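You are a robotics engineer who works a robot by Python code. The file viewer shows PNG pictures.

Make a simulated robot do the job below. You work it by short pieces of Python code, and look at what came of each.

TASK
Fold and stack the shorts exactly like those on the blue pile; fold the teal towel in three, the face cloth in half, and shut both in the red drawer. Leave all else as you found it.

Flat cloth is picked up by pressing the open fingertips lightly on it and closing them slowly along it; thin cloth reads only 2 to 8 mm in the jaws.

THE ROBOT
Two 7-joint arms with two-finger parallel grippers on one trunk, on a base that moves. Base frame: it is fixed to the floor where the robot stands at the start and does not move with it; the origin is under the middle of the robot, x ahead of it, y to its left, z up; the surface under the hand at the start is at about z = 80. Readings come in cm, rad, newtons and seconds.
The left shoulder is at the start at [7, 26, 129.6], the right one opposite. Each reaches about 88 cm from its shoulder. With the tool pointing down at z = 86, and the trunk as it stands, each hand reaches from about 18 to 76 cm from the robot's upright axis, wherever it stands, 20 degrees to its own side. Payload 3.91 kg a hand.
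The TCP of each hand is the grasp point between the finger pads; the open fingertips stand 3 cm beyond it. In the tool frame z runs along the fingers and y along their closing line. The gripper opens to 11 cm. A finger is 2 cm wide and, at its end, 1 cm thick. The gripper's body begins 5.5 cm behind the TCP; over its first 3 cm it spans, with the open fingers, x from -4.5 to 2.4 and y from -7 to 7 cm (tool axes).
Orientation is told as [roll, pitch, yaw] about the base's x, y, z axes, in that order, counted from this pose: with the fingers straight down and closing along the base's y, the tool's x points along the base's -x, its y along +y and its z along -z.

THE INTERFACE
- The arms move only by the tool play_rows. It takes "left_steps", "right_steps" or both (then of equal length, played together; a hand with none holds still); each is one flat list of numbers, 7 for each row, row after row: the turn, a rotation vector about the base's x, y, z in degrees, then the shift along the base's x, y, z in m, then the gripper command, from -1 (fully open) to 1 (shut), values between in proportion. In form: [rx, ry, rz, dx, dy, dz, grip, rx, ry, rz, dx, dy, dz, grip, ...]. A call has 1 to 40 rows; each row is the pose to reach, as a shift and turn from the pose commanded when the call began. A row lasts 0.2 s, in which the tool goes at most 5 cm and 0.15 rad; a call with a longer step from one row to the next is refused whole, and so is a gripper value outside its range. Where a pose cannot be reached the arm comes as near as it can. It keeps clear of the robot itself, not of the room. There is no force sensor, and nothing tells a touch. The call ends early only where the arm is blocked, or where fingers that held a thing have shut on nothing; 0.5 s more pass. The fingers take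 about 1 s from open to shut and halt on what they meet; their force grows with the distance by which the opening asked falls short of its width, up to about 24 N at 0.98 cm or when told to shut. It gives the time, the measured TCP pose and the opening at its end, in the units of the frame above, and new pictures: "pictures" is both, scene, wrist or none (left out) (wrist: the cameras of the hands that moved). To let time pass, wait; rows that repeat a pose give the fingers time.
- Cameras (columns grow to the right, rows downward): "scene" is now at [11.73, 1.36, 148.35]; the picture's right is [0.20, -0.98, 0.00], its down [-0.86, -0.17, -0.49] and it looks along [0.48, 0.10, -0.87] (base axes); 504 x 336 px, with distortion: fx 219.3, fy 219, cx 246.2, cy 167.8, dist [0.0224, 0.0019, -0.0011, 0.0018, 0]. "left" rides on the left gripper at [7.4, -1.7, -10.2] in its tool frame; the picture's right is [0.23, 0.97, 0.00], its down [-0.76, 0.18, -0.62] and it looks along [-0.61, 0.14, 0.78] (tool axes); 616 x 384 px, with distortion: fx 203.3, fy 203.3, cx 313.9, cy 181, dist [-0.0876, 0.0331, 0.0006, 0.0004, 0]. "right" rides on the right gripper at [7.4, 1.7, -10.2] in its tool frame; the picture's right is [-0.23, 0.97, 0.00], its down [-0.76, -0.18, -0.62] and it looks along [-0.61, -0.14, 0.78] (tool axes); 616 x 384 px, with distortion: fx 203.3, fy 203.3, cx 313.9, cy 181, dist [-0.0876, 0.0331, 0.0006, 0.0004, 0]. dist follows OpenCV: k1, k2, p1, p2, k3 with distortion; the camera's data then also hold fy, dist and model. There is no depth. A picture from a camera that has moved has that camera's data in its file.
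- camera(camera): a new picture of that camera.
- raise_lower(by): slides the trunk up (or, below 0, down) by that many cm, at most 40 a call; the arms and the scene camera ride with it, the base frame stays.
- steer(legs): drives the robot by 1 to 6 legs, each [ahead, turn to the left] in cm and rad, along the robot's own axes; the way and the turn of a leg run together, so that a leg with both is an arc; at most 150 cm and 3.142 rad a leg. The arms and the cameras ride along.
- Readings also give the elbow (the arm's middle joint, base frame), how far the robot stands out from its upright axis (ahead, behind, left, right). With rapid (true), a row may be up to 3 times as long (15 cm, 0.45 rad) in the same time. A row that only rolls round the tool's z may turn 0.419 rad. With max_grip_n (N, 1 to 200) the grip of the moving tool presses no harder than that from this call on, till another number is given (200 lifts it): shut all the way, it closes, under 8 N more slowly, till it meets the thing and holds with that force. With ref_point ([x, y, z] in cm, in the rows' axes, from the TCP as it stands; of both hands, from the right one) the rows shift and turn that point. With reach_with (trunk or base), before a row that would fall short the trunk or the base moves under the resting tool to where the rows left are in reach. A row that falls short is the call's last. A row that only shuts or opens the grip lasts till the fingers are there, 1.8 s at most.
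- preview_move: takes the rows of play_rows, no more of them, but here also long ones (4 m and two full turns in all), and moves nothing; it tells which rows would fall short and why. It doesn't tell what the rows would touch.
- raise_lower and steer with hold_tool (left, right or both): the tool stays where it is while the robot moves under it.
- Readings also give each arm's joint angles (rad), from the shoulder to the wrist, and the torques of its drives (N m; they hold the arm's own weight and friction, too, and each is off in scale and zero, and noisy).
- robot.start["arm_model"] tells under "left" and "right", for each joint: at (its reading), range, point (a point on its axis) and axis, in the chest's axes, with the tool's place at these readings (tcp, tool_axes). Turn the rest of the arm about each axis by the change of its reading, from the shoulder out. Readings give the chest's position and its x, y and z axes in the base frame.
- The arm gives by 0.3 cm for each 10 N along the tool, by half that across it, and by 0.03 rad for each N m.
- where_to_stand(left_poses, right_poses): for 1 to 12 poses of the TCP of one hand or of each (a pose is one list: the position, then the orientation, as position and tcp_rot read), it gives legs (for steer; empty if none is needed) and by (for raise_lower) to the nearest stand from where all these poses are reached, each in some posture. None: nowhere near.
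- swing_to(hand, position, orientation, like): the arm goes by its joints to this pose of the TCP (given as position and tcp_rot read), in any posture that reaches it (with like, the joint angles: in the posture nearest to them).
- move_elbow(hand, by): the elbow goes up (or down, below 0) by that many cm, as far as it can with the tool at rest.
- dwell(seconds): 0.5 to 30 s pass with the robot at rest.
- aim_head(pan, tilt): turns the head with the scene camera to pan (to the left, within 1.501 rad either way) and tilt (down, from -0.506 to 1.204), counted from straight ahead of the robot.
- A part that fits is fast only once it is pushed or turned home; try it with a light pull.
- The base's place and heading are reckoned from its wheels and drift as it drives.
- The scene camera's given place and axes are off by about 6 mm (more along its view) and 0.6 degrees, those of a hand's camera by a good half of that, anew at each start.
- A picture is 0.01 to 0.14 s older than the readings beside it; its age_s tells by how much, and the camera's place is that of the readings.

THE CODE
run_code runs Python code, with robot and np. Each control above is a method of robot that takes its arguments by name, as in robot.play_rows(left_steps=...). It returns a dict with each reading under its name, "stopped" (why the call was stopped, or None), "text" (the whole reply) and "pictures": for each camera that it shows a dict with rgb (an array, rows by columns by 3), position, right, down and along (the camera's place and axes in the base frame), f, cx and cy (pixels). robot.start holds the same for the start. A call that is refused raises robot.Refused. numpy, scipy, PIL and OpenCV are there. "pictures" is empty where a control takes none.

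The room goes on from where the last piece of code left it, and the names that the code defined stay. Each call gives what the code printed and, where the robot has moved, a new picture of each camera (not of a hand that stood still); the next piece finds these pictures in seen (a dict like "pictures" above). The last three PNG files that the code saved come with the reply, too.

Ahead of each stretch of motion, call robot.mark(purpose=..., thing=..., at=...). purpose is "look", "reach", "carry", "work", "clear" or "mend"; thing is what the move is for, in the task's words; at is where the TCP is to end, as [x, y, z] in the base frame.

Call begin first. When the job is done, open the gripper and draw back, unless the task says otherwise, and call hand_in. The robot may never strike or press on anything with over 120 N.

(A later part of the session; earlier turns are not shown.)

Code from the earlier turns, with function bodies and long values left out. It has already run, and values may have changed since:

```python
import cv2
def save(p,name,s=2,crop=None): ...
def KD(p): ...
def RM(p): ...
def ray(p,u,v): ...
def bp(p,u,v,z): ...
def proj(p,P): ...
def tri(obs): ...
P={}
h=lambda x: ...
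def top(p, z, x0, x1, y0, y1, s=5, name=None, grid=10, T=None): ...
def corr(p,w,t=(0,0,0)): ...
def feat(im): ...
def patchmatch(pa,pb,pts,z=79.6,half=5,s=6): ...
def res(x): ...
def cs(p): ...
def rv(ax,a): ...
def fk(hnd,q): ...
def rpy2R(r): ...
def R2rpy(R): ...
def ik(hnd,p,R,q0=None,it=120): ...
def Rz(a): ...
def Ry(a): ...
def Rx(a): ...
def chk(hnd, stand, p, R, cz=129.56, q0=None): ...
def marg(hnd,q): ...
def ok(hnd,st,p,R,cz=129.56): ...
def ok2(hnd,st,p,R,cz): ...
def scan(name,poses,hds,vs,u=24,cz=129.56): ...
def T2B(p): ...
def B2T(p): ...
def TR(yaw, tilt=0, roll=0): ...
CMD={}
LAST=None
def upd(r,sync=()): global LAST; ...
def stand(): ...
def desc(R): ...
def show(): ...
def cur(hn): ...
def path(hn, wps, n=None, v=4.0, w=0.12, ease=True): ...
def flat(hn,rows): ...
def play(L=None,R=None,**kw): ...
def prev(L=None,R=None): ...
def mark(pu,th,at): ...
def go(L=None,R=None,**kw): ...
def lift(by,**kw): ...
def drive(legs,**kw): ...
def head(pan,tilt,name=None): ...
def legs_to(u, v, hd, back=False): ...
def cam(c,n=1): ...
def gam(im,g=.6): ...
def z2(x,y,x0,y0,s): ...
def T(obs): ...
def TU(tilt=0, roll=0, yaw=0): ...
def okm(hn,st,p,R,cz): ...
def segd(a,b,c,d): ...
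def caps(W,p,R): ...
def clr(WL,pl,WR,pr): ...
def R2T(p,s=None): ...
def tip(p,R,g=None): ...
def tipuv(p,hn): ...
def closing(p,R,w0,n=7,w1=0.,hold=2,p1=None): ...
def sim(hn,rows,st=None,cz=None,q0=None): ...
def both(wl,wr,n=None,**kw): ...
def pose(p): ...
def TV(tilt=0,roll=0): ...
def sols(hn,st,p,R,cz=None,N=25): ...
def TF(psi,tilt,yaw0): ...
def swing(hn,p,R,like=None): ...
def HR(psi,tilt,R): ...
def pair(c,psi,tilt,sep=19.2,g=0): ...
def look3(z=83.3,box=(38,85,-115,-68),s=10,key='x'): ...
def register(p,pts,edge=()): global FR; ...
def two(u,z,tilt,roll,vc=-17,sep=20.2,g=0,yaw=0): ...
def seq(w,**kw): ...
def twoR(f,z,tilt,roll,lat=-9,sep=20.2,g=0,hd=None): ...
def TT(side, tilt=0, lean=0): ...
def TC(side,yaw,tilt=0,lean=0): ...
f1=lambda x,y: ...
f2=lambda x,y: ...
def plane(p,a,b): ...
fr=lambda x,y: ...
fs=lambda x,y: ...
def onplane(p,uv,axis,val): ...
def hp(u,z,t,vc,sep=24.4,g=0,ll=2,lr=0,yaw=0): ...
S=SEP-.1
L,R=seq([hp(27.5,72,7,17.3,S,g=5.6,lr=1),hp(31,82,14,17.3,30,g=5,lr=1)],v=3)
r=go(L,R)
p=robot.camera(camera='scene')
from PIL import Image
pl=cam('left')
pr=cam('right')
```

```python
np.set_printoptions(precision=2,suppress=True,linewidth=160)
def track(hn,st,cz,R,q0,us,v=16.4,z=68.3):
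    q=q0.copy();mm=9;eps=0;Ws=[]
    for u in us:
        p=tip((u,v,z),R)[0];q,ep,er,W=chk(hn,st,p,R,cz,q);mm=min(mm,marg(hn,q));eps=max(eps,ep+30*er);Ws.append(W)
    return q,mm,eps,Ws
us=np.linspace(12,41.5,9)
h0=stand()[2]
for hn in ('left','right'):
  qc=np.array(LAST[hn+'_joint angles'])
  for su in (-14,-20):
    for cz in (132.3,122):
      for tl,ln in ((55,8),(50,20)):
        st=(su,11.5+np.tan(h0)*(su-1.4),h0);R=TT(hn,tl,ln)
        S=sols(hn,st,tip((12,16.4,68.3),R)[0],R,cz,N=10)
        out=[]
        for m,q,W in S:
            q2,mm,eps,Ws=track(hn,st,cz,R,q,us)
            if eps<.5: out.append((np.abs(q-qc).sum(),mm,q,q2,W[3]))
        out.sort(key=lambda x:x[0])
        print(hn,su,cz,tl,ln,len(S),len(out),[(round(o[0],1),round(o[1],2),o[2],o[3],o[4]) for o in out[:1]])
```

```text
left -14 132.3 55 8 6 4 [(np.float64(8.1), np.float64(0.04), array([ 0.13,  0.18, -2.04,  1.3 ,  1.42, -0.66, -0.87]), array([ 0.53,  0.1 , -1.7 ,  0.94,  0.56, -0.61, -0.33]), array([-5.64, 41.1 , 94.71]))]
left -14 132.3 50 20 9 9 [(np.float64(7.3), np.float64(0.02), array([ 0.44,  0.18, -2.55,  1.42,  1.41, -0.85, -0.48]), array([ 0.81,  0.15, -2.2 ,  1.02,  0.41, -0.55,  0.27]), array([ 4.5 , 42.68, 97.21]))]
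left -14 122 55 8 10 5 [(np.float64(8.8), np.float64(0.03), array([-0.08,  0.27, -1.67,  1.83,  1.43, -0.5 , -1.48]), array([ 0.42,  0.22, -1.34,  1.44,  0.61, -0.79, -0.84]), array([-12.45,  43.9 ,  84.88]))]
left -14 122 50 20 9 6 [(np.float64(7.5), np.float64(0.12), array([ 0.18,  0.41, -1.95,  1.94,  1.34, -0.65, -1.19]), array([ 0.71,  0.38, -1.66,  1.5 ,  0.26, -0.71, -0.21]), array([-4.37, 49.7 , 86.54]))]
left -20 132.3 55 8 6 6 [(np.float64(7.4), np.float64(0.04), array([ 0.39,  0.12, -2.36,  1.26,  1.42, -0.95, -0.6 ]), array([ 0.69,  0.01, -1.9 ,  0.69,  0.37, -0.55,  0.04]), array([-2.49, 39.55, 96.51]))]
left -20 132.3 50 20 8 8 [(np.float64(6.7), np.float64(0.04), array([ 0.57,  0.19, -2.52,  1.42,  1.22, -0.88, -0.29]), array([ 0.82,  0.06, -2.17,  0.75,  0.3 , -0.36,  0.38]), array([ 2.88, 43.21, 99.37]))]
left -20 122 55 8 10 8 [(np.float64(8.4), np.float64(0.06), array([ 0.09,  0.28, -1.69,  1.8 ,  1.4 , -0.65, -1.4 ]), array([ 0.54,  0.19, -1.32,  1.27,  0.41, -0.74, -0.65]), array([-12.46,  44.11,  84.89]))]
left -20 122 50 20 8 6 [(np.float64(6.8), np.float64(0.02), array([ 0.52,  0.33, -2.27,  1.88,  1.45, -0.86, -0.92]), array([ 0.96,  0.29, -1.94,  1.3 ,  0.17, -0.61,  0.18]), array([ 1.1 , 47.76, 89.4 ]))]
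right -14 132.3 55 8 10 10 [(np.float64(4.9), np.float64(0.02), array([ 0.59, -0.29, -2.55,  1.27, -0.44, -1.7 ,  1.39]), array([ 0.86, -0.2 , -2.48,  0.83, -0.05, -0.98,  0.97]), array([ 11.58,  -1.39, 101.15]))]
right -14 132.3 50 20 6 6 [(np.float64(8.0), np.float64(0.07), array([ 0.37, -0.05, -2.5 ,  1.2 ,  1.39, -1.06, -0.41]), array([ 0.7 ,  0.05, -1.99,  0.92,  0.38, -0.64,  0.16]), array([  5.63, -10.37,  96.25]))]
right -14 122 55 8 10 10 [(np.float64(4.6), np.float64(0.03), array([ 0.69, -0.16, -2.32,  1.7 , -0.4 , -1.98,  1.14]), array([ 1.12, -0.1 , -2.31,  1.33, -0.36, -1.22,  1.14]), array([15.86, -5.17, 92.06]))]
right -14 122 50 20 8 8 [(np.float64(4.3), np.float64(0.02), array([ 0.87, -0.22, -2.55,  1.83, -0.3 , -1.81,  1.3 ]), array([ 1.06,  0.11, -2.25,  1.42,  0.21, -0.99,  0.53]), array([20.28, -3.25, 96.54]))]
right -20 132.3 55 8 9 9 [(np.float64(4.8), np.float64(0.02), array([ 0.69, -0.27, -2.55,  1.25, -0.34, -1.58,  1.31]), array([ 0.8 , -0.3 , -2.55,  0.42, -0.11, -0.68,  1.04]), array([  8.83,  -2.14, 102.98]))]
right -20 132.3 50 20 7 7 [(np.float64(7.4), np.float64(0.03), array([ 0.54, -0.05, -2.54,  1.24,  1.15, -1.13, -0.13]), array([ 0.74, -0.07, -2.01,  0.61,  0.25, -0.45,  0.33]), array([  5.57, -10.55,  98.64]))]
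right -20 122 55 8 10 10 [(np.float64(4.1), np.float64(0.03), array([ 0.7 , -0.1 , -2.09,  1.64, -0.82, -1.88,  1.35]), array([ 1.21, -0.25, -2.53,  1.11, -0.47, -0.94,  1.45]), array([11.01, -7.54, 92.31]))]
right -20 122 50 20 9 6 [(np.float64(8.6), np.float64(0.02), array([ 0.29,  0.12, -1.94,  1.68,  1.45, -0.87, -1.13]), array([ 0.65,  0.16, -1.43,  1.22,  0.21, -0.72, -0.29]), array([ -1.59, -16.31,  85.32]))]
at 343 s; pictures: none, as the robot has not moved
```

```python
st0=stand();bk=16
d=np.array([-bk*np.cos(st0[2]),-bk*np.sin(st0[2]),0]);st=(st0[0]+d[0],st0[1]+d[1],st0[2])
sv=CMD['right']
CMD['right']=(T2B(B2T(sv[0])+d),sv[1])
for tl,ln in ((55,8),(55,0),(50,0),(50,8),(45,0)):
    R=TT('right',tl,ln)
    wps=[tip((9.5,10,79),TT('right',35,ln),5),tip((7.5,16.4,71.6),R,5),tip((12.2,16.4,68.3),R,5),tip((41.5,16.6,68.3),R,5)]
    rows=path('right',wps)
    o=sim('right',rows,st=st)
    print(tl,ln,len(rows),max(x[1] for x in o),max(x[2] for x in o),round(min(marg('right',x[0]) for x in o),2))
    if (tl,ln)==(50,8):
        for r_,x in list(zip(rows,o))[::2]: print('  ',r_[0],x[0],x[1],x[2],'elb',x[3][3],'wr',x[3][5])
CMD['right']=sv
a=top(pl,75.6,5,50,-12,45,12,None,T=T2B,grid=5);b=top(pr,75.6,5,50,-12,45,12,None,T=T2B,grid=5)
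Image.fromarray(np.hstack([a,b])).save('a.png')
print(list(P.keys()))
```

```text
55 8 19 4.8 0.16 0.02
55 0 18 6.3 0.2 0.02
50 0 18 6.0 0.2 0.02
50 8 18 4.9 0.16 0.02
   [13.57  1.96 84.87] [ 1.27 -0.17 -2.4   2.21 -1.37 -0.87  2.6 ] 0.0 0.0 elb [ 28.07  -4.15 119.32] wr [  8.38   1.42 103.13]
   [ 9.97  6.18 83.46] [ 1.18 -0.38 -2.53  2.09 -1.45 -0.98  2.81] 2.0 0.08 elb [ 23.81   2.72 116.72] wr [ 4.63  4.07 99.9 ]
   [ 7.16 10.94 80.42] [ 0.95 -0.38 -2.54  1.78 -1.45 -1.19  2.6 ] 4.9 0.16 elb [ 19.49   2.42 110.13] wr [ 1.23  7.51 93.  ]
   [ 5.3  15.78 74.5 ] [ 0.39 -0.17 -2.01  1.37 -1.41 -1.95  1.86] 0.0 0.0 elb [ 6.29 -4.98 97.79] wr [-8.69 13.13 87.08]
   [10.   15.98 70.21] [ 0.57 -0.38 -2.47  1.15 -1.26 -1.54  2.12] 0.0 0.0 elb [  9.62   1.91 102.1 ] wr [-4.41 13.33 82.31]
   [16.54 16.   70.21] [ 0.74 -0.38 -2.55  1.19 -1.04 -1.38  1.99] 0.1 0.0 elb [ 14.25   2.05 105.04] wr [ 2.07 13.51 82.42]
   [23.46 16.04 70.21] [ 0.86 -0.3  -2.55  1.2  -0.61 -1.28  1.6 ] 0.0 0.0 elb [ 18.56  -0.62 107.11] wr [ 9.05 13.4  82.32]
   [30.87 16.1  70.21] [ 0.92 -0.25 -2.54  1.09 -0.37 -1.12  1.36] 0.0 0.0 elb [ 20.64  -2.15 108.43] wr [16.46 13.44 82.3 ]
   [37.91 16.17 70.21] [ 0.94 -0.25 -2.54  0.89 -0.27 -0.91  1.24] 0.0 0.0 elb [ 20.99  -2.27 108.76] wr [23.49 13.51 82.31]
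45 0 18 5.7 0.19 0.02
['s0', 'l0', 'r0', 's1', 's2', 's3', 's4', 'l4', 'r4', 'r5', 's6', 'l7', 'r7', 's7', 'l8', 'r8', 'l9', 'r9', 's9', 'l10', 'r10', 's10', 'l11', 'r11', 's11', 's12', 's13', 'r14', 'l14', 's14', 'l15', 'l16', 'r16', 's17', 'r17', 's18', 'l18', 'r18', 's19', 'l19', 'r19', 's20', 'l20', 'r20', 's21', 'l21', 'r21', 's22', 'l22', 'r22', 'l23', 'r23', 's24', 's25', 's26', 'l26', 'r26', 's27', 'l27', 'r27', 's28', 'r28', 's29', 'l29', 'r29', 's30', 's31', 'l31', 'r31', 's32', 'l32', 'r32', 's33', 'l33', 'r33', 's34', 'l34', 'r34', 's35', 'l35', 'r35', 's36', 'l36', 'r36', 's37', 'l37', 'r37', 's38', 'l38', 'r38', 's39', 'l39', 'r39', 's40', 'l40', 'r40', 's41', 'l41', 'r41', 'l42', 's43', 's44', 'r44', 's45', 'l45', 'r45', 'l46', 'r46', 's47', 'l47', 'r47', 'l48', 'r48', 's49', 's50', 's51', 'l51', 'r51', 's52', 'l52', 'r52', 's53', 'l53', 'r53', 'l54', 'r54', 's55', 'l55', 'r55']
at 343 s; pictures: a.png
```

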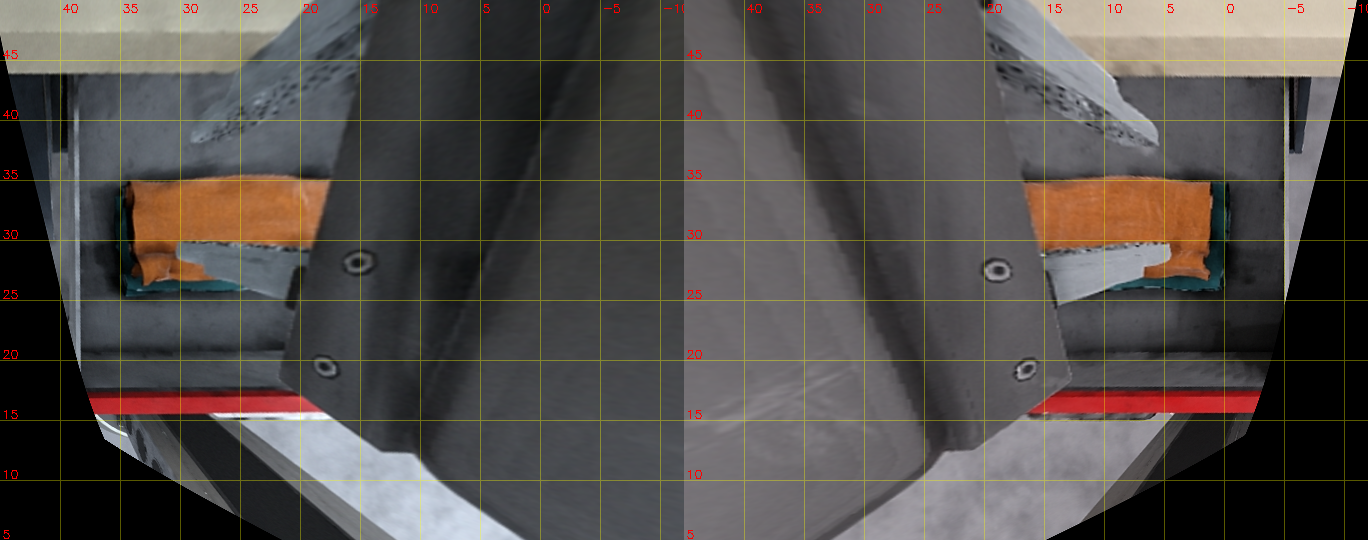

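```python
sv=CMD['right']
for bk in (16,20):
  d=np.array([-bk*np.cos(st0[2]),-bk*np.sin(st0[2]),0]);st=(st0[0]+d[0],st0[1]+d[1],st0[2])
  CMD['right']=(T2B(B2T(sv[0])+d),sv[1])
  for tl,ln in ((52,8),(52,16)):
    R=TT('right',tl,ln)
    for mid in ([(10.5,5,79),40,14],[(10.5,7,78),45,16],[(10,6,77),35,16]):
        wps=[tip(mid[0],TT('right',mid[1],mid[2]),5),tip((8.5,16.4,71.6),R,5),tip((13,16.4,68.3),R,5),tip((42.3,16.6,68.3),R,5)]
        rows=path('right',wps)
        o=sim('right',rows,st=st)
        print(bk,tl,ln,mid,len(rows),max(x[1] for x in o),max(x[2] for x in o),round(min(marg('right',x[0]) for x in o),2),o[7][0],o[-1][0])
CMD['right']=sv
```

```text
16 52 8 [(10.5, 5, 79), 40, 14] 20 3.3 0.12 0.02 [ 0.45 -0.03 -1.98  1.63 -1.3  -1.98  1.72] [ 0.91 -0.25 -2.55  0.78 -0.21 -0.87  1.17]
16 52 8 [(10.5, 7, 78), 45, 16] 21 6.4 0.57 0.02 [ 1.08 -0.38 -2.55  1.93 -1.45 -1.19  2.98] [ 0.91 -0.25 -2.55  0.78 -0.21 -0.87  1.17]
16 52 8 [(10, 6, 77), 35, 16] 19 5.9 0.57 0.02 [ 0.91 -0.38 -2.55  1.71 -1.45 -1.28  2.98] [ 0.91 -0.25 -2.55  0.78 -0.21 -0.87  1.17]
16 52 16 [(10.5, 5, 79), 40, 14] 20 3.7 0.12 0.02 [ 0.5  -0.04 -2.08  1.64 -1.38 -1.96  1.87] [ 0.84 -0.09 -2.36  0.85  0.22 -0.79  0.66]
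16 52 16 [(10.5, 7, 78), 45, 16] 21 6.5 0.56 0.02 [ 1.08 -0.38 -2.55  1.94 -1.45 -1.22  2.98] [ 0.85 -0.09 -2.37  0.85  0.21 -0.79  0.68]
16 52 16 [(10, 6, 77), 35, 16] 19 5.8 0.53 0.02 [ 0.91 -0.38 -2.55  1.72 -1.45 -1.36  2.98] [ 0.84 -0.09 -2.36  0.85  0.22 -0.79  0.66]
20 52 8 [(10.5, 5, 79), 40, 14] 20 5.9 0.51 0.02 [ 1.07 -0.38 -2.55  1.85 -1.45 -1.19  2.98] [ 0.86 -0.29 -2.55  0.53 -0.17 -0.68  1.11]
20 52 8 [(10.5, 7, 78), 45, 16] 21 2.8 0.1 0.02 [ 0.59  0.03 -2.02  1.72 -1.34 -1.9   1.8 ] [ 0.86 -0.29 -2.55  0.53 -0.17 -0.68  1.11]
20 52 8 [(10, 6, 77), 35, 16] 19 1.1 0.04 0.02 [ 0.56 -0.2  -2.14  1.39 -1.3  -1.79  1.89] [ 0.86 -0.29 -2.55  0.53 -0.17 -0.68  1.11]
20 52 16 [(10.5, 5, 79), 40, 14] 20 5.7 0.51 0.02 [ 1.08 -0.38 -2.55  1.87 -1.45 -1.25  2.98] [ 0.83 -0.15 -2.35  0.63  0.15 -0.63  0.71]
20 52 16 [(10.5, 7, 78), 45, 16] 21 3.8 0.13 0.02 [ 0.63  0.01 -2.1   1.73 -1.39 -1.88  1.92] [ 0.83 -0.15 -2.36  0.63  0.14 -0.63  0.74]
20 52 16 [(10, 6, 77), 35, 16] 19 1.7 0.07 0.02 [ 0.64 -0.26 -2.35  1.42 -1.35 -1.73  2.12] [ 0.75 -0.1  -2.09  0.61  0.25 -0.57  0.4 ]
at 343 s; pictures: none, as the robot has not moved
```

```python
def clear(tp,R,ue=43.0,uf=44.2):
    # distance of gripper body box from the table slab and the drawer front
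    X,Y,Z=np.meshgrid(np.linspace(-4.5,2.4,8),[-7,0,7],np.linspace(-8.5,-5.5,4))
    pts=np.array(tp)-3*R[:,2]+np.c_[X.ravel(),Y.ravel(),Z.ravel()]@R.T
    d1=np.hypot(np.maximum(ue-pts[:,0],0),np.maximum(pts[:,2]-80,0)+np.maximum(77-pts[:,2],0))
    d2=np.hypot(np.maximum(uf-pts[:,0],0),np.maximum(pts[:,2]-77,0))
    return round(min(d1.min(),d2.min()),1)
sv=CMD['right']
for bk in (16,19):
  d=np.array([-bk*np.cos(st0[2]),-bk*np.sin(st0[2]),0]);st=(st0[0]+d[0],st0[1]+d[1],st0[2])
  CMD['right']=(T2B(B2T(sv[0])+d),sv[1])
  for yw,tl,ro in ((0,55,0),(10,55,0),(10,62,0),(0,55,10),(0,55,-10),(0,50,15),(0,50,-15)):
        R=TR(yw,tl,ro)
        wps=[tip((13,8,79.5),TR(45,28,0),2),tip((12.5,14.5,74),R,0),tip((15.5,15,72.8),R,0),tip((44.3,15,72.8),R,0)]
        rows=path('right',wps)
        o=sim('right',rows,st=st)
        print(bk,yw,tl,ro,R[:,2],'clr',clear((44.2,15,72.8),R),len(rows),max(x[1] for x in o),max(x[2] for x in o),round(min(marg('right',x[0]) for x in o),2),o[14][0],o[-1][0])
CMD['right']=sv
print(clear((42,16.7,68.2),TT('left',55,8)))
```

```text
16 0 55 0 [ 0.82  0.   -0.57] clr 3.5 28 0.0 0.0 0.07 [ 0.67  0.01 -2.14  1.79 -0.74 -1.82  2.69] [ 0.98 -0.24 -2.39  0.88 -0.45 -1.02  2.8 ]
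16 10 55 0 [ 0.81  0.14 -0.57] clr 2.3 27 0.0 0.0 0.02 [ 0.75 -0.07 -2.32  1.77 -0.63 -1.79  2.74] [ 1.05 -0.2  -2.55  1.01 -0.26 -0.98  2.72]
16 10 62 0 [ 0.87  0.15 -0.47] clr 3.0 27 1.6 0.07 0.02 [ 0.77 -0.13 -2.44  1.74 -0.54 -1.84  2.76] [ 0.97 -0.17 -2.54  0.96  0.01 -1.09  2.47]
16 0 55 10 [ 0.81  0.17 -0.56] clr 2.2 27 0.0 0.0 0.02 [ 0.81 -0.1  -2.42  1.79 -0.51 -1.77  2.79] [ 1.05 -0.17 -2.55  1.03 -0.16 -0.98  2.73]
16 0 55 -10 [ 0.81 -0.17 -0.56] clr 2.2 29 0.0 0.0 0.02 [ 0.54  0.06 -1.91  1.78 -0.92 -1.88  2.6 ] [ 0.85 -0.25 -2.09  0.7  -0.35 -1.15  2.41]
16 0 50 15 [ 0.74  0.26 -0.62] clr 0.9 26 1.0 0.06 0.02 [ 0.86 -0.16 -2.54  1.79 -0.36 -1.7   2.84] [ 1.09 -0.1  -2.53  1.1  -0.04 -0.87  2.64]
16 0 50 -15 [ 0.74 -0.26 -0.62] clr 0.9 29 0.0 0.0 0.02 [ 0.43  0.08 -1.71  1.76 -1.05 -1.91  2.54] [ 0.8  -0.27 -1.88  0.6  -0.29 -1.17  2.16]
19 0 55 0 [ 0.82  0.   -0.57] clr 3.5 28 0.0 0.0 0.15 [ 0.81 -0.01 -2.29  1.8  -0.37 -1.72  2.48] [ 0.93 -0.2  -2.26  0.77 -0.24 -0.97  2.48]
19 10 55 0 [ 0.81  0.14 -0.57] clr 2.3 27 0.0 0.0 0.04 [ 0.88 -0.11 -2.49  1.77 -0.16 -1.7   2.47] [ 1.01 -0.15 -2.42  0.89 -0.13 -0.9   2.47]
19 10 62 0 [ 0.87  0.15 -0.47] clr 3.0 27 1.4 0.06 0.02 [ 0.87 -0.16 -2.55  1.74 -0.27 -1.76  2.61] [ 0.96 -0.19 -2.54  0.82 -0.01 -0.98  2.47]
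19 0 55 10 [ 0.81  0.17 -0.56] clr 2.2 27 0.0 0.0 0.02 [ 0.91 -0.13 -2.55  1.79 -0.16 -1.68  2.59] [ 1.03 -0.17 -2.53  0.91 -0.13 -0.88  2.68]
19 0 55 -10 [ 0.81 -0.17 -0.56] clr 2.2 29 0.0 0.0 0.06 [ 0.68  0.06 -2.02  1.79 -0.65 -1.78  2.45] [ 0.83 -0.34 -2.14  0.45 -0.35 -0.98  2.41]
19 0 50 15 [ 0.74  0.26 -0.62] clr 0.9 26 0.9 0.05 0.02 [ 0.93 -0.15 -2.55  1.77 -0.32 -1.63  2.82] [ 1.08 -0.12 -2.53  0.97 -0.05 -0.76  2.64]
19 0 50 -15 [ 0.74 -0.26 -0.62] clr 0.9 29 0.0 0.0 0.02 [ 0.54  0.09 -1.77  1.76 -0.9  -1.81  2.45] [ 0.76 -0.38 -1.81  0.29 -0.1  -0.99  1.92]
3.6
at 343 s; pictures: none, as the robot has not moved
```

```python
RP=TR(0,55,0)
mark('reach','red drawer',tip((12.0,15,73.6),RP)[0])
r=drive([(-18,0)])
rows=path('right',[tip((12,8,79.8),TR(45,28,0),2),tip((12.0,15,73.6),RP,0)])
o=sim('right',rows);print(len(rows),max(x[1] for x in o),round(min(marg('right',x[0]) for x in o),2))
print(np.array([x[0]+3*x[1][:,2] for x in rows]))
r=go(None,rows)
P['r56']=cam('right',2);P['l56']=cam('left',2);P['s56']=cam('scene',2)
```

```text
t 344.8 stopped None stand [-16.3  10.3   4. ] chest z 132.29
  left [12.45 31.27 84.81] [-90.3   2.   13.7] w 4.99 err [0. 0. 0.] q [ 1.19  0.39 -2.17  2.28 -1.24 -0.99  1.81] elb [ 20.65  51.04 117.2 ] tq [11.75  2.24  5.9   5.16 -0.08  0.12  0.09]
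  right [12.49  1.16 84.85] [ 90.2   0.8 -13.6] w 4.99 err [0. 0. 0.] q [ 1.29 -0.12 -2.37  2.21 -1.32 -0.84  2.5 ] elb [ 27.17  -6.31 119.8 ] tq [21.37 -1.85  3.56  3.27 -0.32 -0.03 -0.07]
19 0.0 0.11
[[13.14  1.43 81.92]
 [13.    1.98 81.87]
 [12.83  2.73 81.73]
 [12.67  3.5  81.53]
 [12.53  4.29 81.28]
 [12.39  5.1  80.98]
 [12.26  5.94 80.66]
 [12.15  6.78 80.31]
 [12.04  7.64 79.95]
 [12.03  8.45 79.58]
 [12.08  9.22 79.11]
 [12.11 10.   78.55]
 [12.13 10.79 77.91]
 [12.14 11.59 77.18]
 [12.14 12.41 76.39]
 [12.11 13.23 75.54]
 [12.07 14.07 74.63]
 [12.02 14.73 73.91]
 [12.   15.   73.6 ]]
t 348.9 stopped None stand [-16.3  10.3   4. ] chest z 132.29
  left [12.2  31.24 84.92] [-90.3   2.   13.9] w 4.99 err [-0.24 -0.02  0.11] q [ 1.19  0.39 -2.17  2.28 -1.24 -0.99  1.81] elb [ 20.65  51.04 117.2 ] tq [10.86  2.47  5.87  5.37 -0.1  -0.03  0.11]
  right [ 9.3  14.98 75.39] [-0.  55.  -0.4] w 0.0 err [-0.24 -0.02  0.07] q [ 0.58 -0.16 -2.21  1.45 -0.55 -1.9   2.79] elb [ 10.75  -5.52 100.4 ] tq [11.56 -9.24  3.5   4.4   0.18 -0.85 -0.07]
at 349 s; pictures: scene, right, left
```

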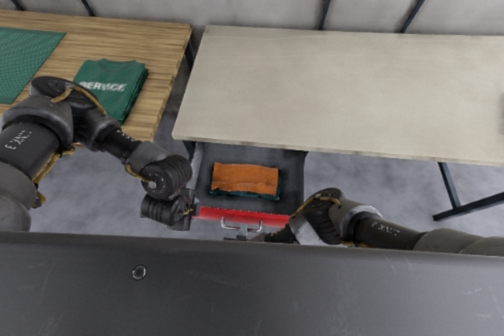

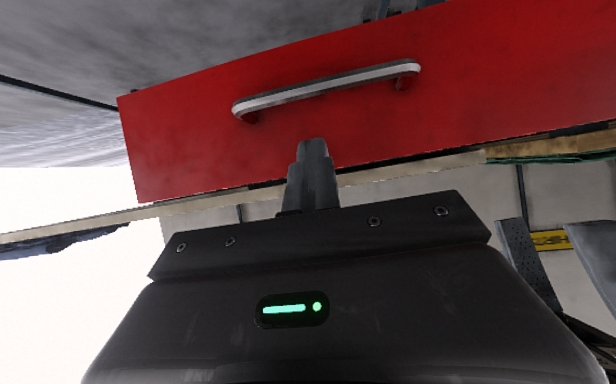

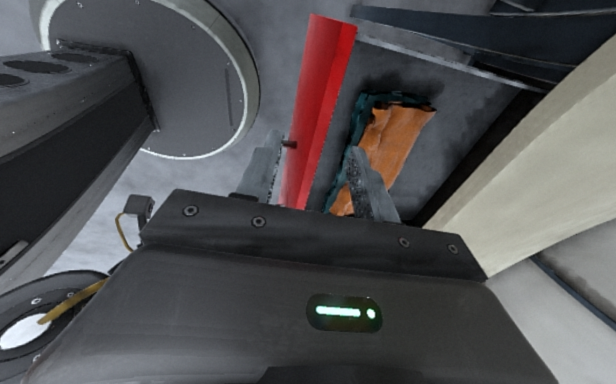

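```python
def ov(p,segs,s=2):
    im=cv2.resize(p['rgb'],None,fx=s,fy=s,interpolation=cv2.INTER_CUBIC)
    for a,b,c in segs:
        pts=np.linspace(a,b,30);uv=proj(p,T2B(pts))
        for x,y in uv:
            if abs(x)<2000 and abs(y)<2000: cv2.circle(im,(int((x+.5)*s),int((y+.5)*s)),1,c,-1)
    return im
uf=15.3;ue=42.8
segs=[((uf,-6,75.6),(uf,39,75.6),(255,255,0)),((uf,-6,63.5),(uf,39,63.5),(255,255,0)),((uf,-6,63.5),(uf,-6,75.6),(255,255,0)),((uf,39,63.5),(uf,39,75.6),(255,255,0)),((uf-3.25,10,69.2),(uf-3.25,23.5,69.2),(0,255,255)),((ue,-40,80),(ue,47.6,80),(0,255,0)),((ue,-40,77),(ue,47.6,77),(0,255,0))]
Image.fromarray(ov(P['r56'],segs)).save('a.png');Image.fromarray(ov(P['l56'],segs)).save('b.png');Image.fromarray(ov(P['s56'],segs,4)[400:1000,600:1400]).save('c.png')
```

```text
at 349 s; pictures: a.png, b.png, c.png
```

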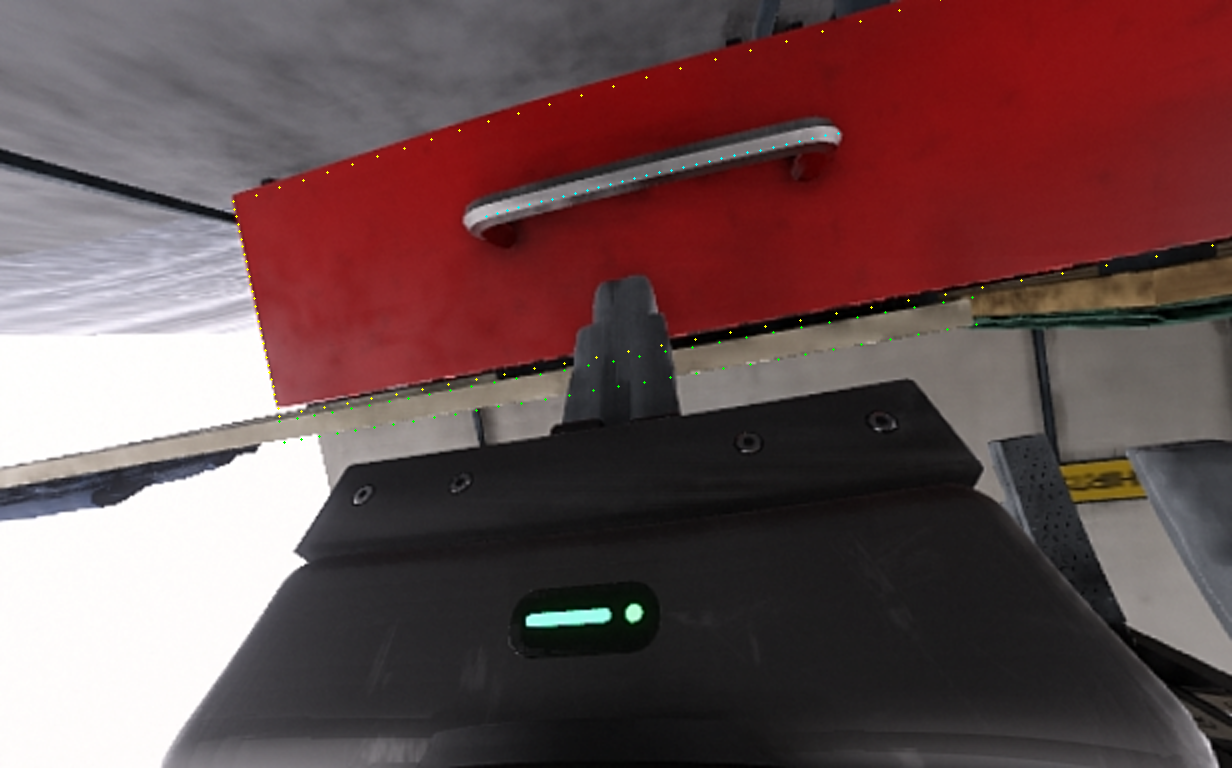

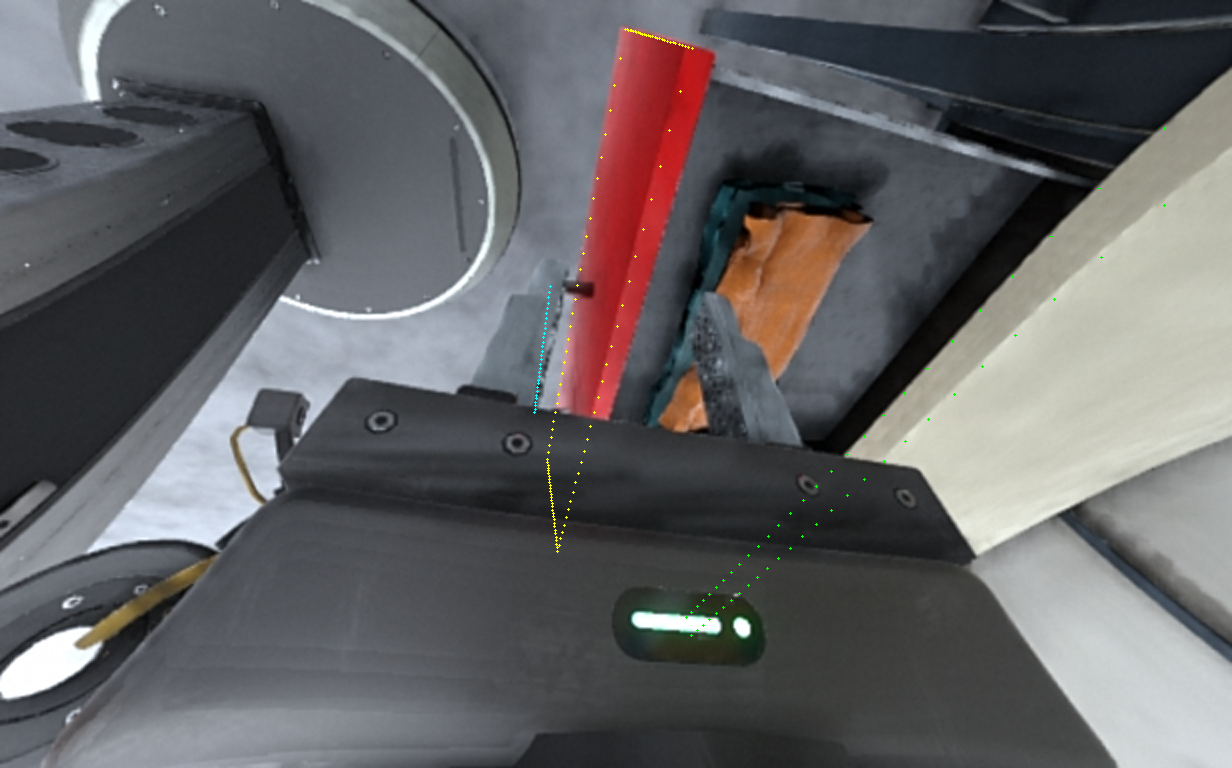

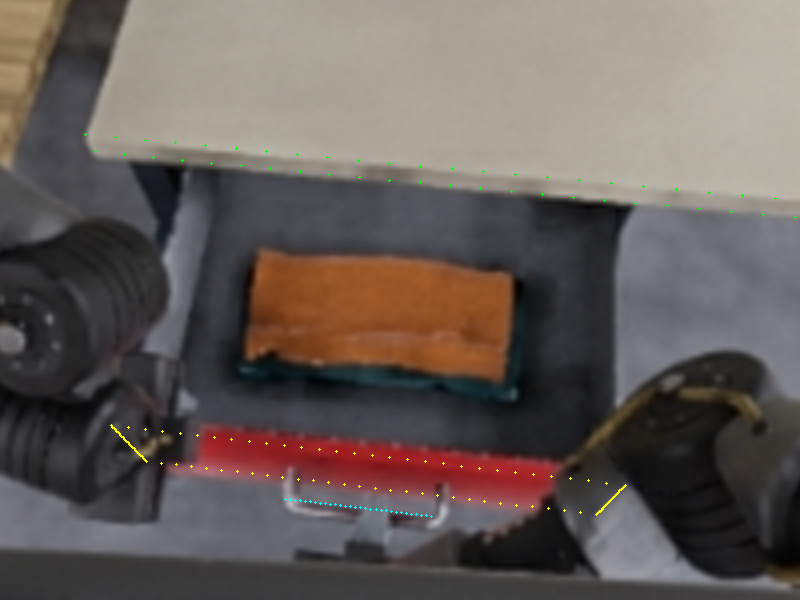

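```python
mark('work','red drawer',tip((42.3,15,72.4),RP)[0])
rows=path('right',[tip((14.8,15,72.4),RP,0),tip((42.3,15,72.4),RP,0)],v=2.2)
o=sim('right',rows);print(len(rows),max(x[1] for x in o),round(min(marg('right',x[0]) for x in o),2))
r=go(None,rows)
P['r57']=cam('right',2);P['l57']=cam('left',2);P['s57']=cam('scene',2)
def sg(uf,ue=42.5): return [((uf,-6,75.5),(uf,39,75.5),(255,255,0)),((uf,-6,63.4),(uf,39,63.4),(255,255,0)),((uf,-6,63.4),(uf,-6,75.5),(255,255,0)),((uf,39,63.4),(uf,39,75.5),(255,255,0)),((uf-3.25,10,69.2),(uf-3.25,23.5,69.2),(0,255,255)),((ue,-40,80),(ue,47.6,80),(0,255,0)),((ue,-40,77),(ue,47.6,77),(0,255,0))]
Image.fromarray(ov(P['r57'],sg(42.7))).save('a.png');Image.fromarray(ov(P['l57'],sg(42.7))).save('b.png');Image.fromarray(ov(P['s57'],sg(42.7),4)[400:1000,600:1400]).save('c.png')
```

```text
17 0.0 0.14
t 352.7 stopped None stand [-16.3  10.3   4. ] chest z 132.25
  left [12.17 31.26 84.92] [-90.3   2.   13.9] w 4.99 err [-0.28 -0.01  0.11] q [ 1.19  0.39 -2.17  2.28 -1.24 -0.99  1.81] elb [ 20.68  50.95 117.2 ] tq [11.3   2.05  5.43  5.45 -0.14  0.01  0.17]
  right [39.45 15.08 74.19] [ 0.1 54.8 -0.3] w 0.0 err [-0.4   0.08  0.07] q [ 0.91 -0.14 -2.21  0.93 -0.19 -1.11  2.41] elb [ 20.02  -5.44 108.  ] tq [28.96 -4.9   3.91 -1.03  1.77 -1.44 -0.03]
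at 353 s; pictures: scene, right, a.png, b.png, c.png
```

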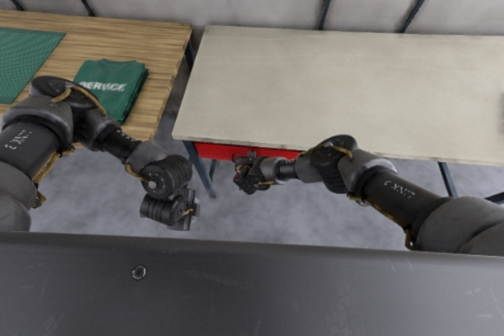

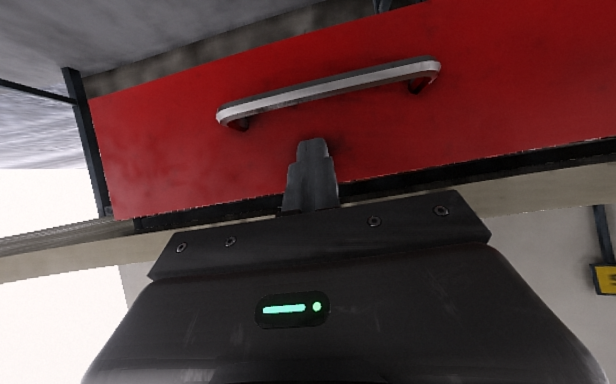

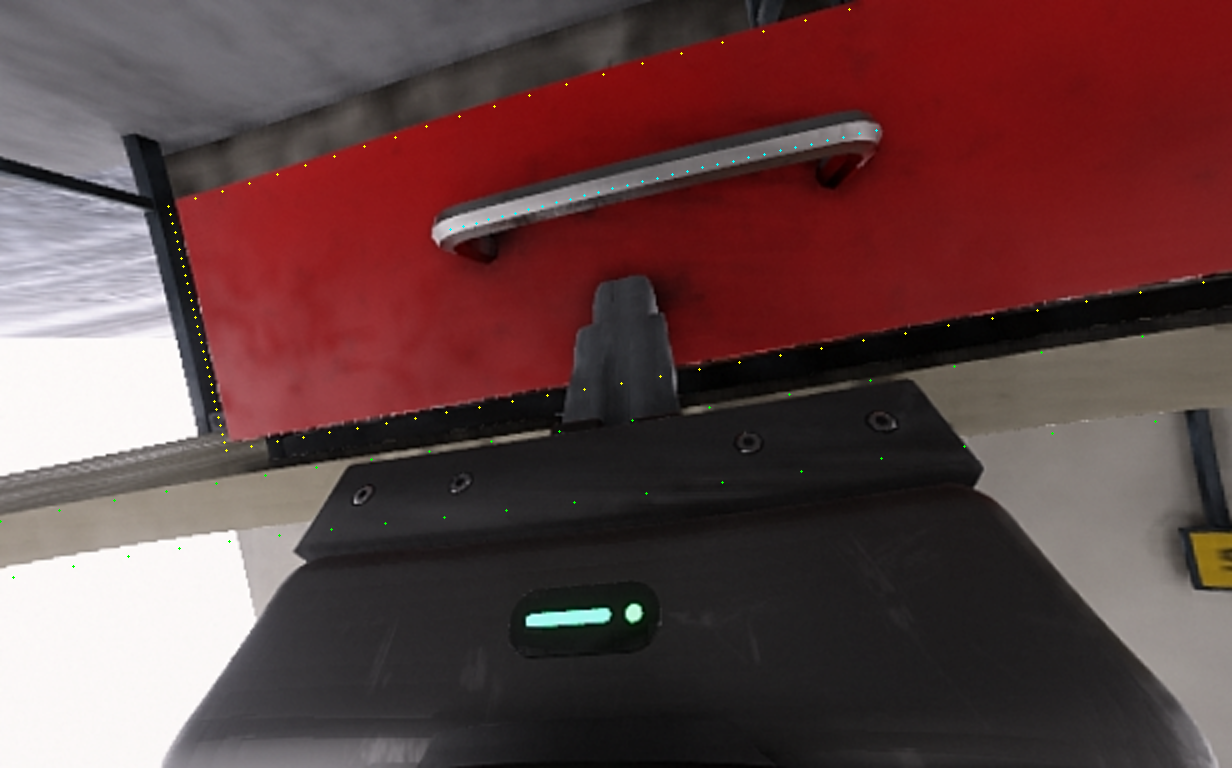

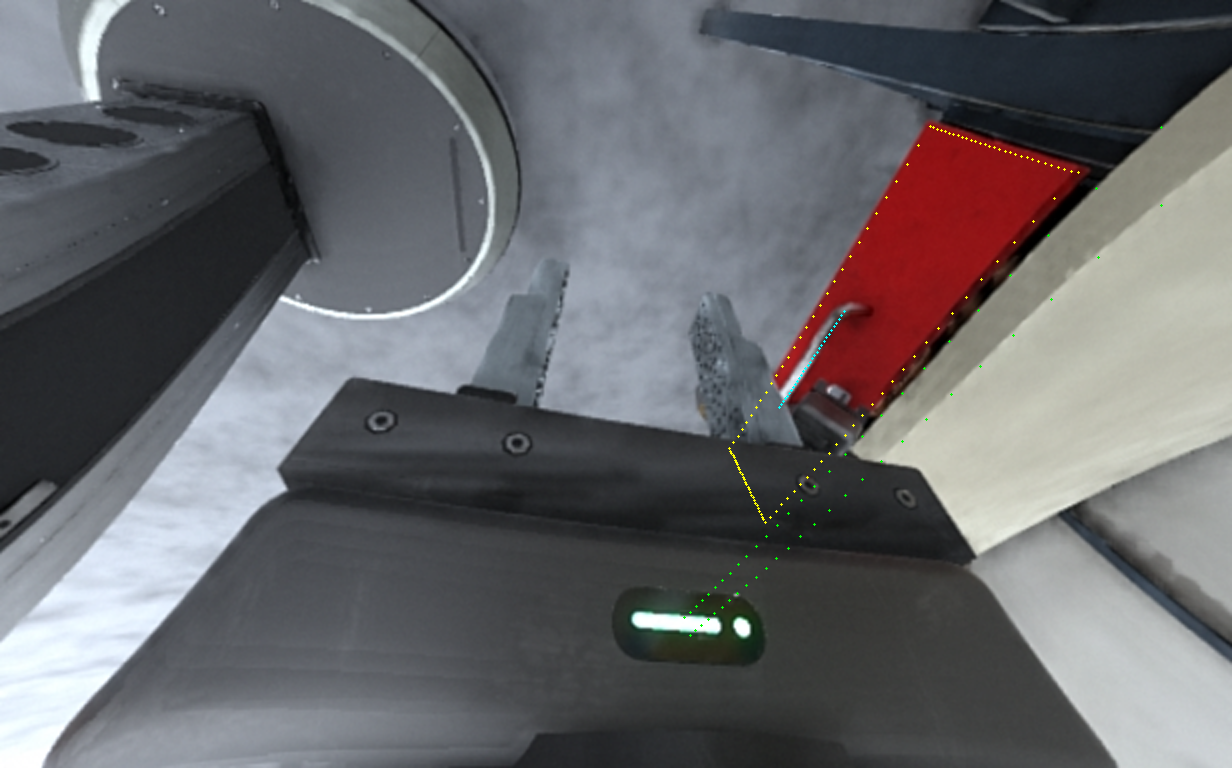

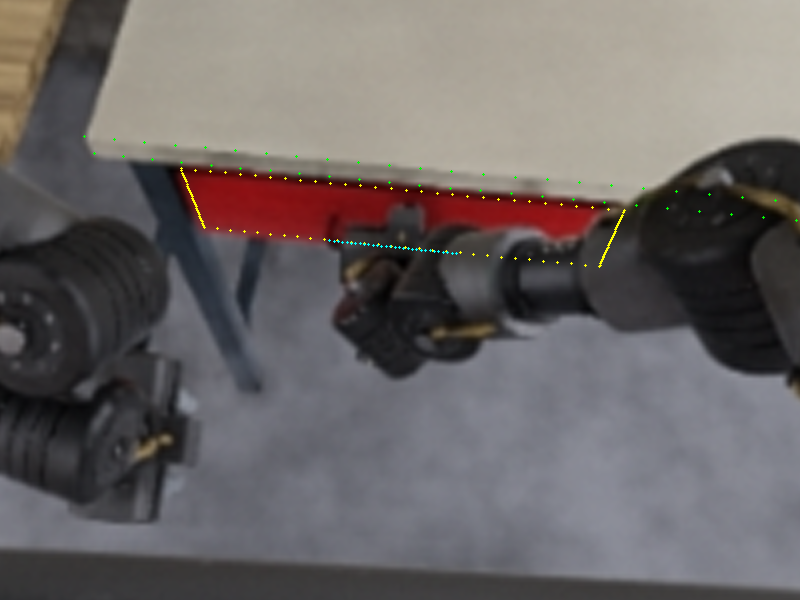

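```python
mark('work','red drawer',tip((43.9,15,72.4),RP)[0])
r=go(None,path('right',[tip((43.9,15,72.4),RP,0)],n=4))
P['r58']=cam('right',2);P['l58']=cam('left',2)
Image.fromarray(ov(P['l58'],sg(43.9))[0:600,700:1232]).resize((1064,1200)).save('b.png')
```

```text
t 353.8 stopped None stand [-16.3  10.3   4. ] chest z 132.26
  left [12.09 31.22 84.96] [-90.3   2.   14. ] w 4.99 err [-0.36 -0.05  0.15] q [ 1.19  0.39 -2.17  2.28 -1.24 -0.99  1.81] elb [ 20.68  50.95 117.2 ] tq [11.39  1.94  5.65  5.31 -0.11 -0.05  0.03]
  right [40.69 14.96 74.19] [ 0.  54.7 -0.3] w 0.0 err [-0.75 -0.04  0.07] q [ 0.91 -0.15 -2.2   0.87 -0.18 -1.06  2.39] elb [ 19.84  -5.18 108.  ] tq [33.75 -4.18  4.26 -1.84  2.57 -1.38 -0.06]
at 354 s; pictures: scene, right, b.png
```

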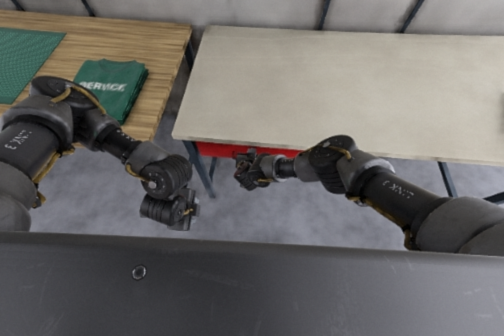

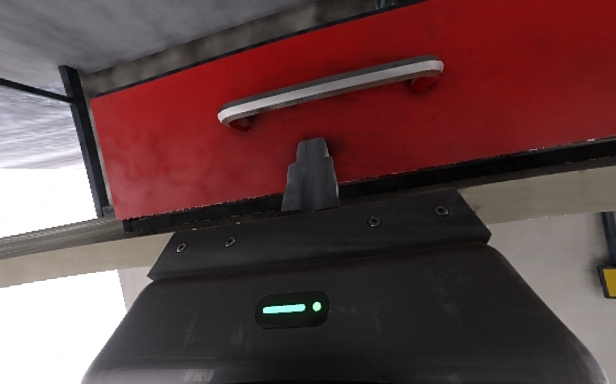

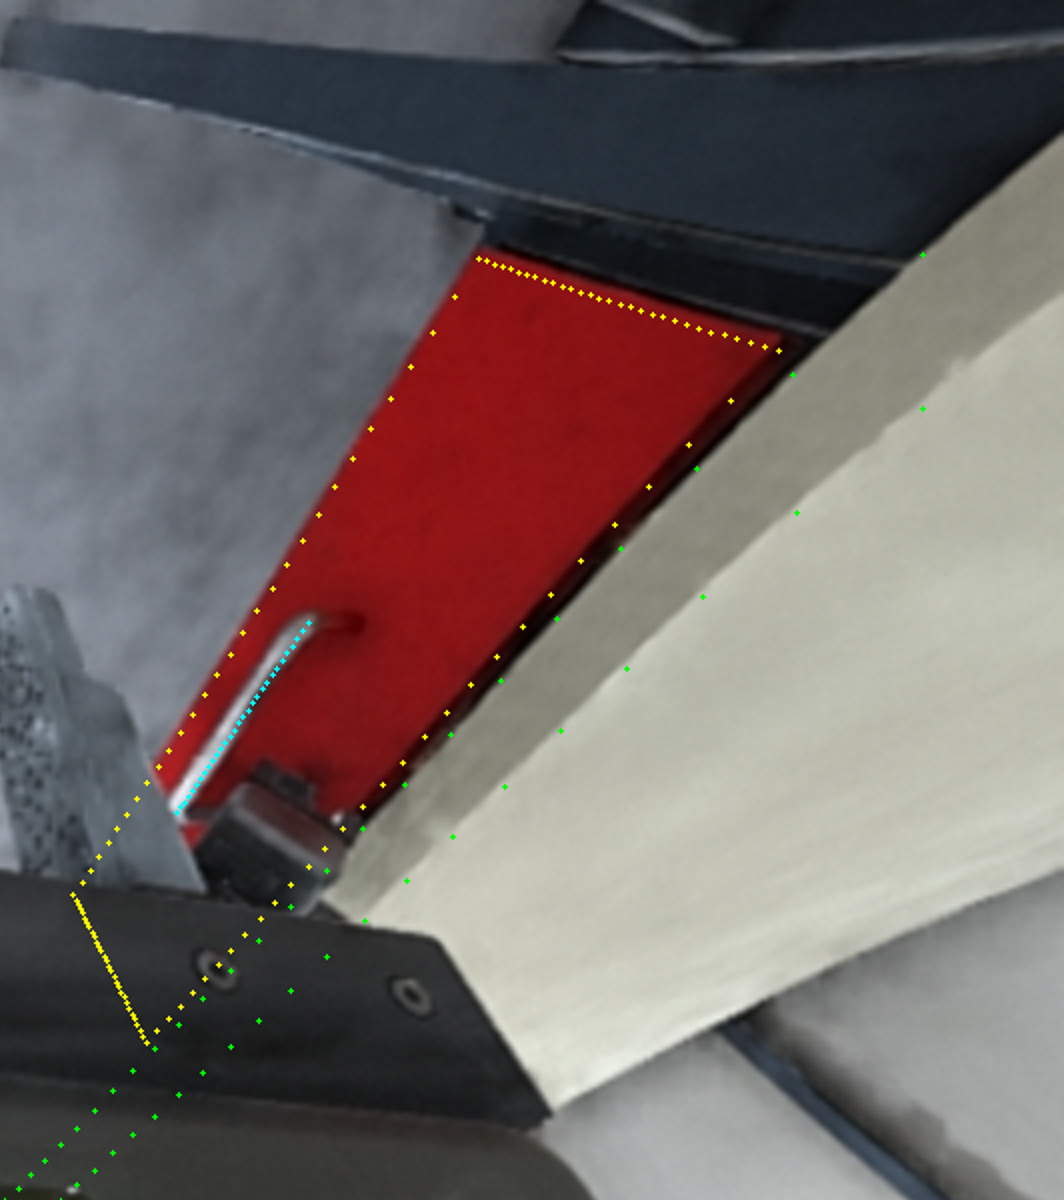

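```python
for k,p in P.items():
    a=p['rgb'].astype(int);m=(a[...,0]>90)&(a[...,0]>3.5*a[...,1])&(a[...,0]>3*a[...,2])
    if m.sum()>800: print(k,m.sum(),B2T(p['position']))
```

```text
l0 9898 [33.7  20.66 94.42]
r0 6972 [32.19 -4.63 92.95]
l41 6171 [22.03 30.46 99.76]
l42 18008 [24.69 25.84 77.88]
r44 1435 [ 32.15 -16.76 102.14]
l46 1284 [30.21 37.2  91.19]
r46 1849 [30.01 -2.32 91.34]
l47 1904 [25.67 37.1  79.45]
r47 2239 [25.43 -2.32 79.57]
l48 4019 [23.78 37.26 79.13]
r48 4534 [23.63 -2.31 79.4 ]
r51 1401 [ 45.67 -34.96  98.7 ]
l52 1037 [ 38.12  35.53 103.77]
r52 1720 [ 38.83  -1.7  103.71]
l53 1426 [26.79 36.15 80.28]
r53 1965 [26.71 -1.02 80.23]
l54 4858 [23.97 36.05 80.13]
r54 5245 [23.96 -1.11 79.99]
l55 4298 [26.25 40.16 94.32]
r55 5306 [26.17 -5.13 94.42]
r56 51636 [-3.28 16.83 75.2 ]
l56 4292 [ 8.2  38.95 94.3 ]
r57 56975 [26.85 16.88 74.06]
l57 8712 [ 8.17 38.95 94.3 ]
s57 821 [ -4.68  11.25 150.76]
r58 55085 [28.09 16.77 74.08]
l58 8495 [ 8.05 38.92 94.35]
at 354 s; pictures: none, as the robot has not moved
```

```python
a=ov(P['l41'],sg(43.5,42.3));b=ov(P['l58'],sg(43.7,42.5))
Image.fromarray(a).save('a.png')
Image.fromarray(ov(P['l42'],sg(43.5,42.3))).save('b.png')
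Image.fromarray(ov(P['l0'],sg(43.5,42.3))).save('c.png')
```

```text
at 354 s; pictures: a.png, b.png, c.png
```

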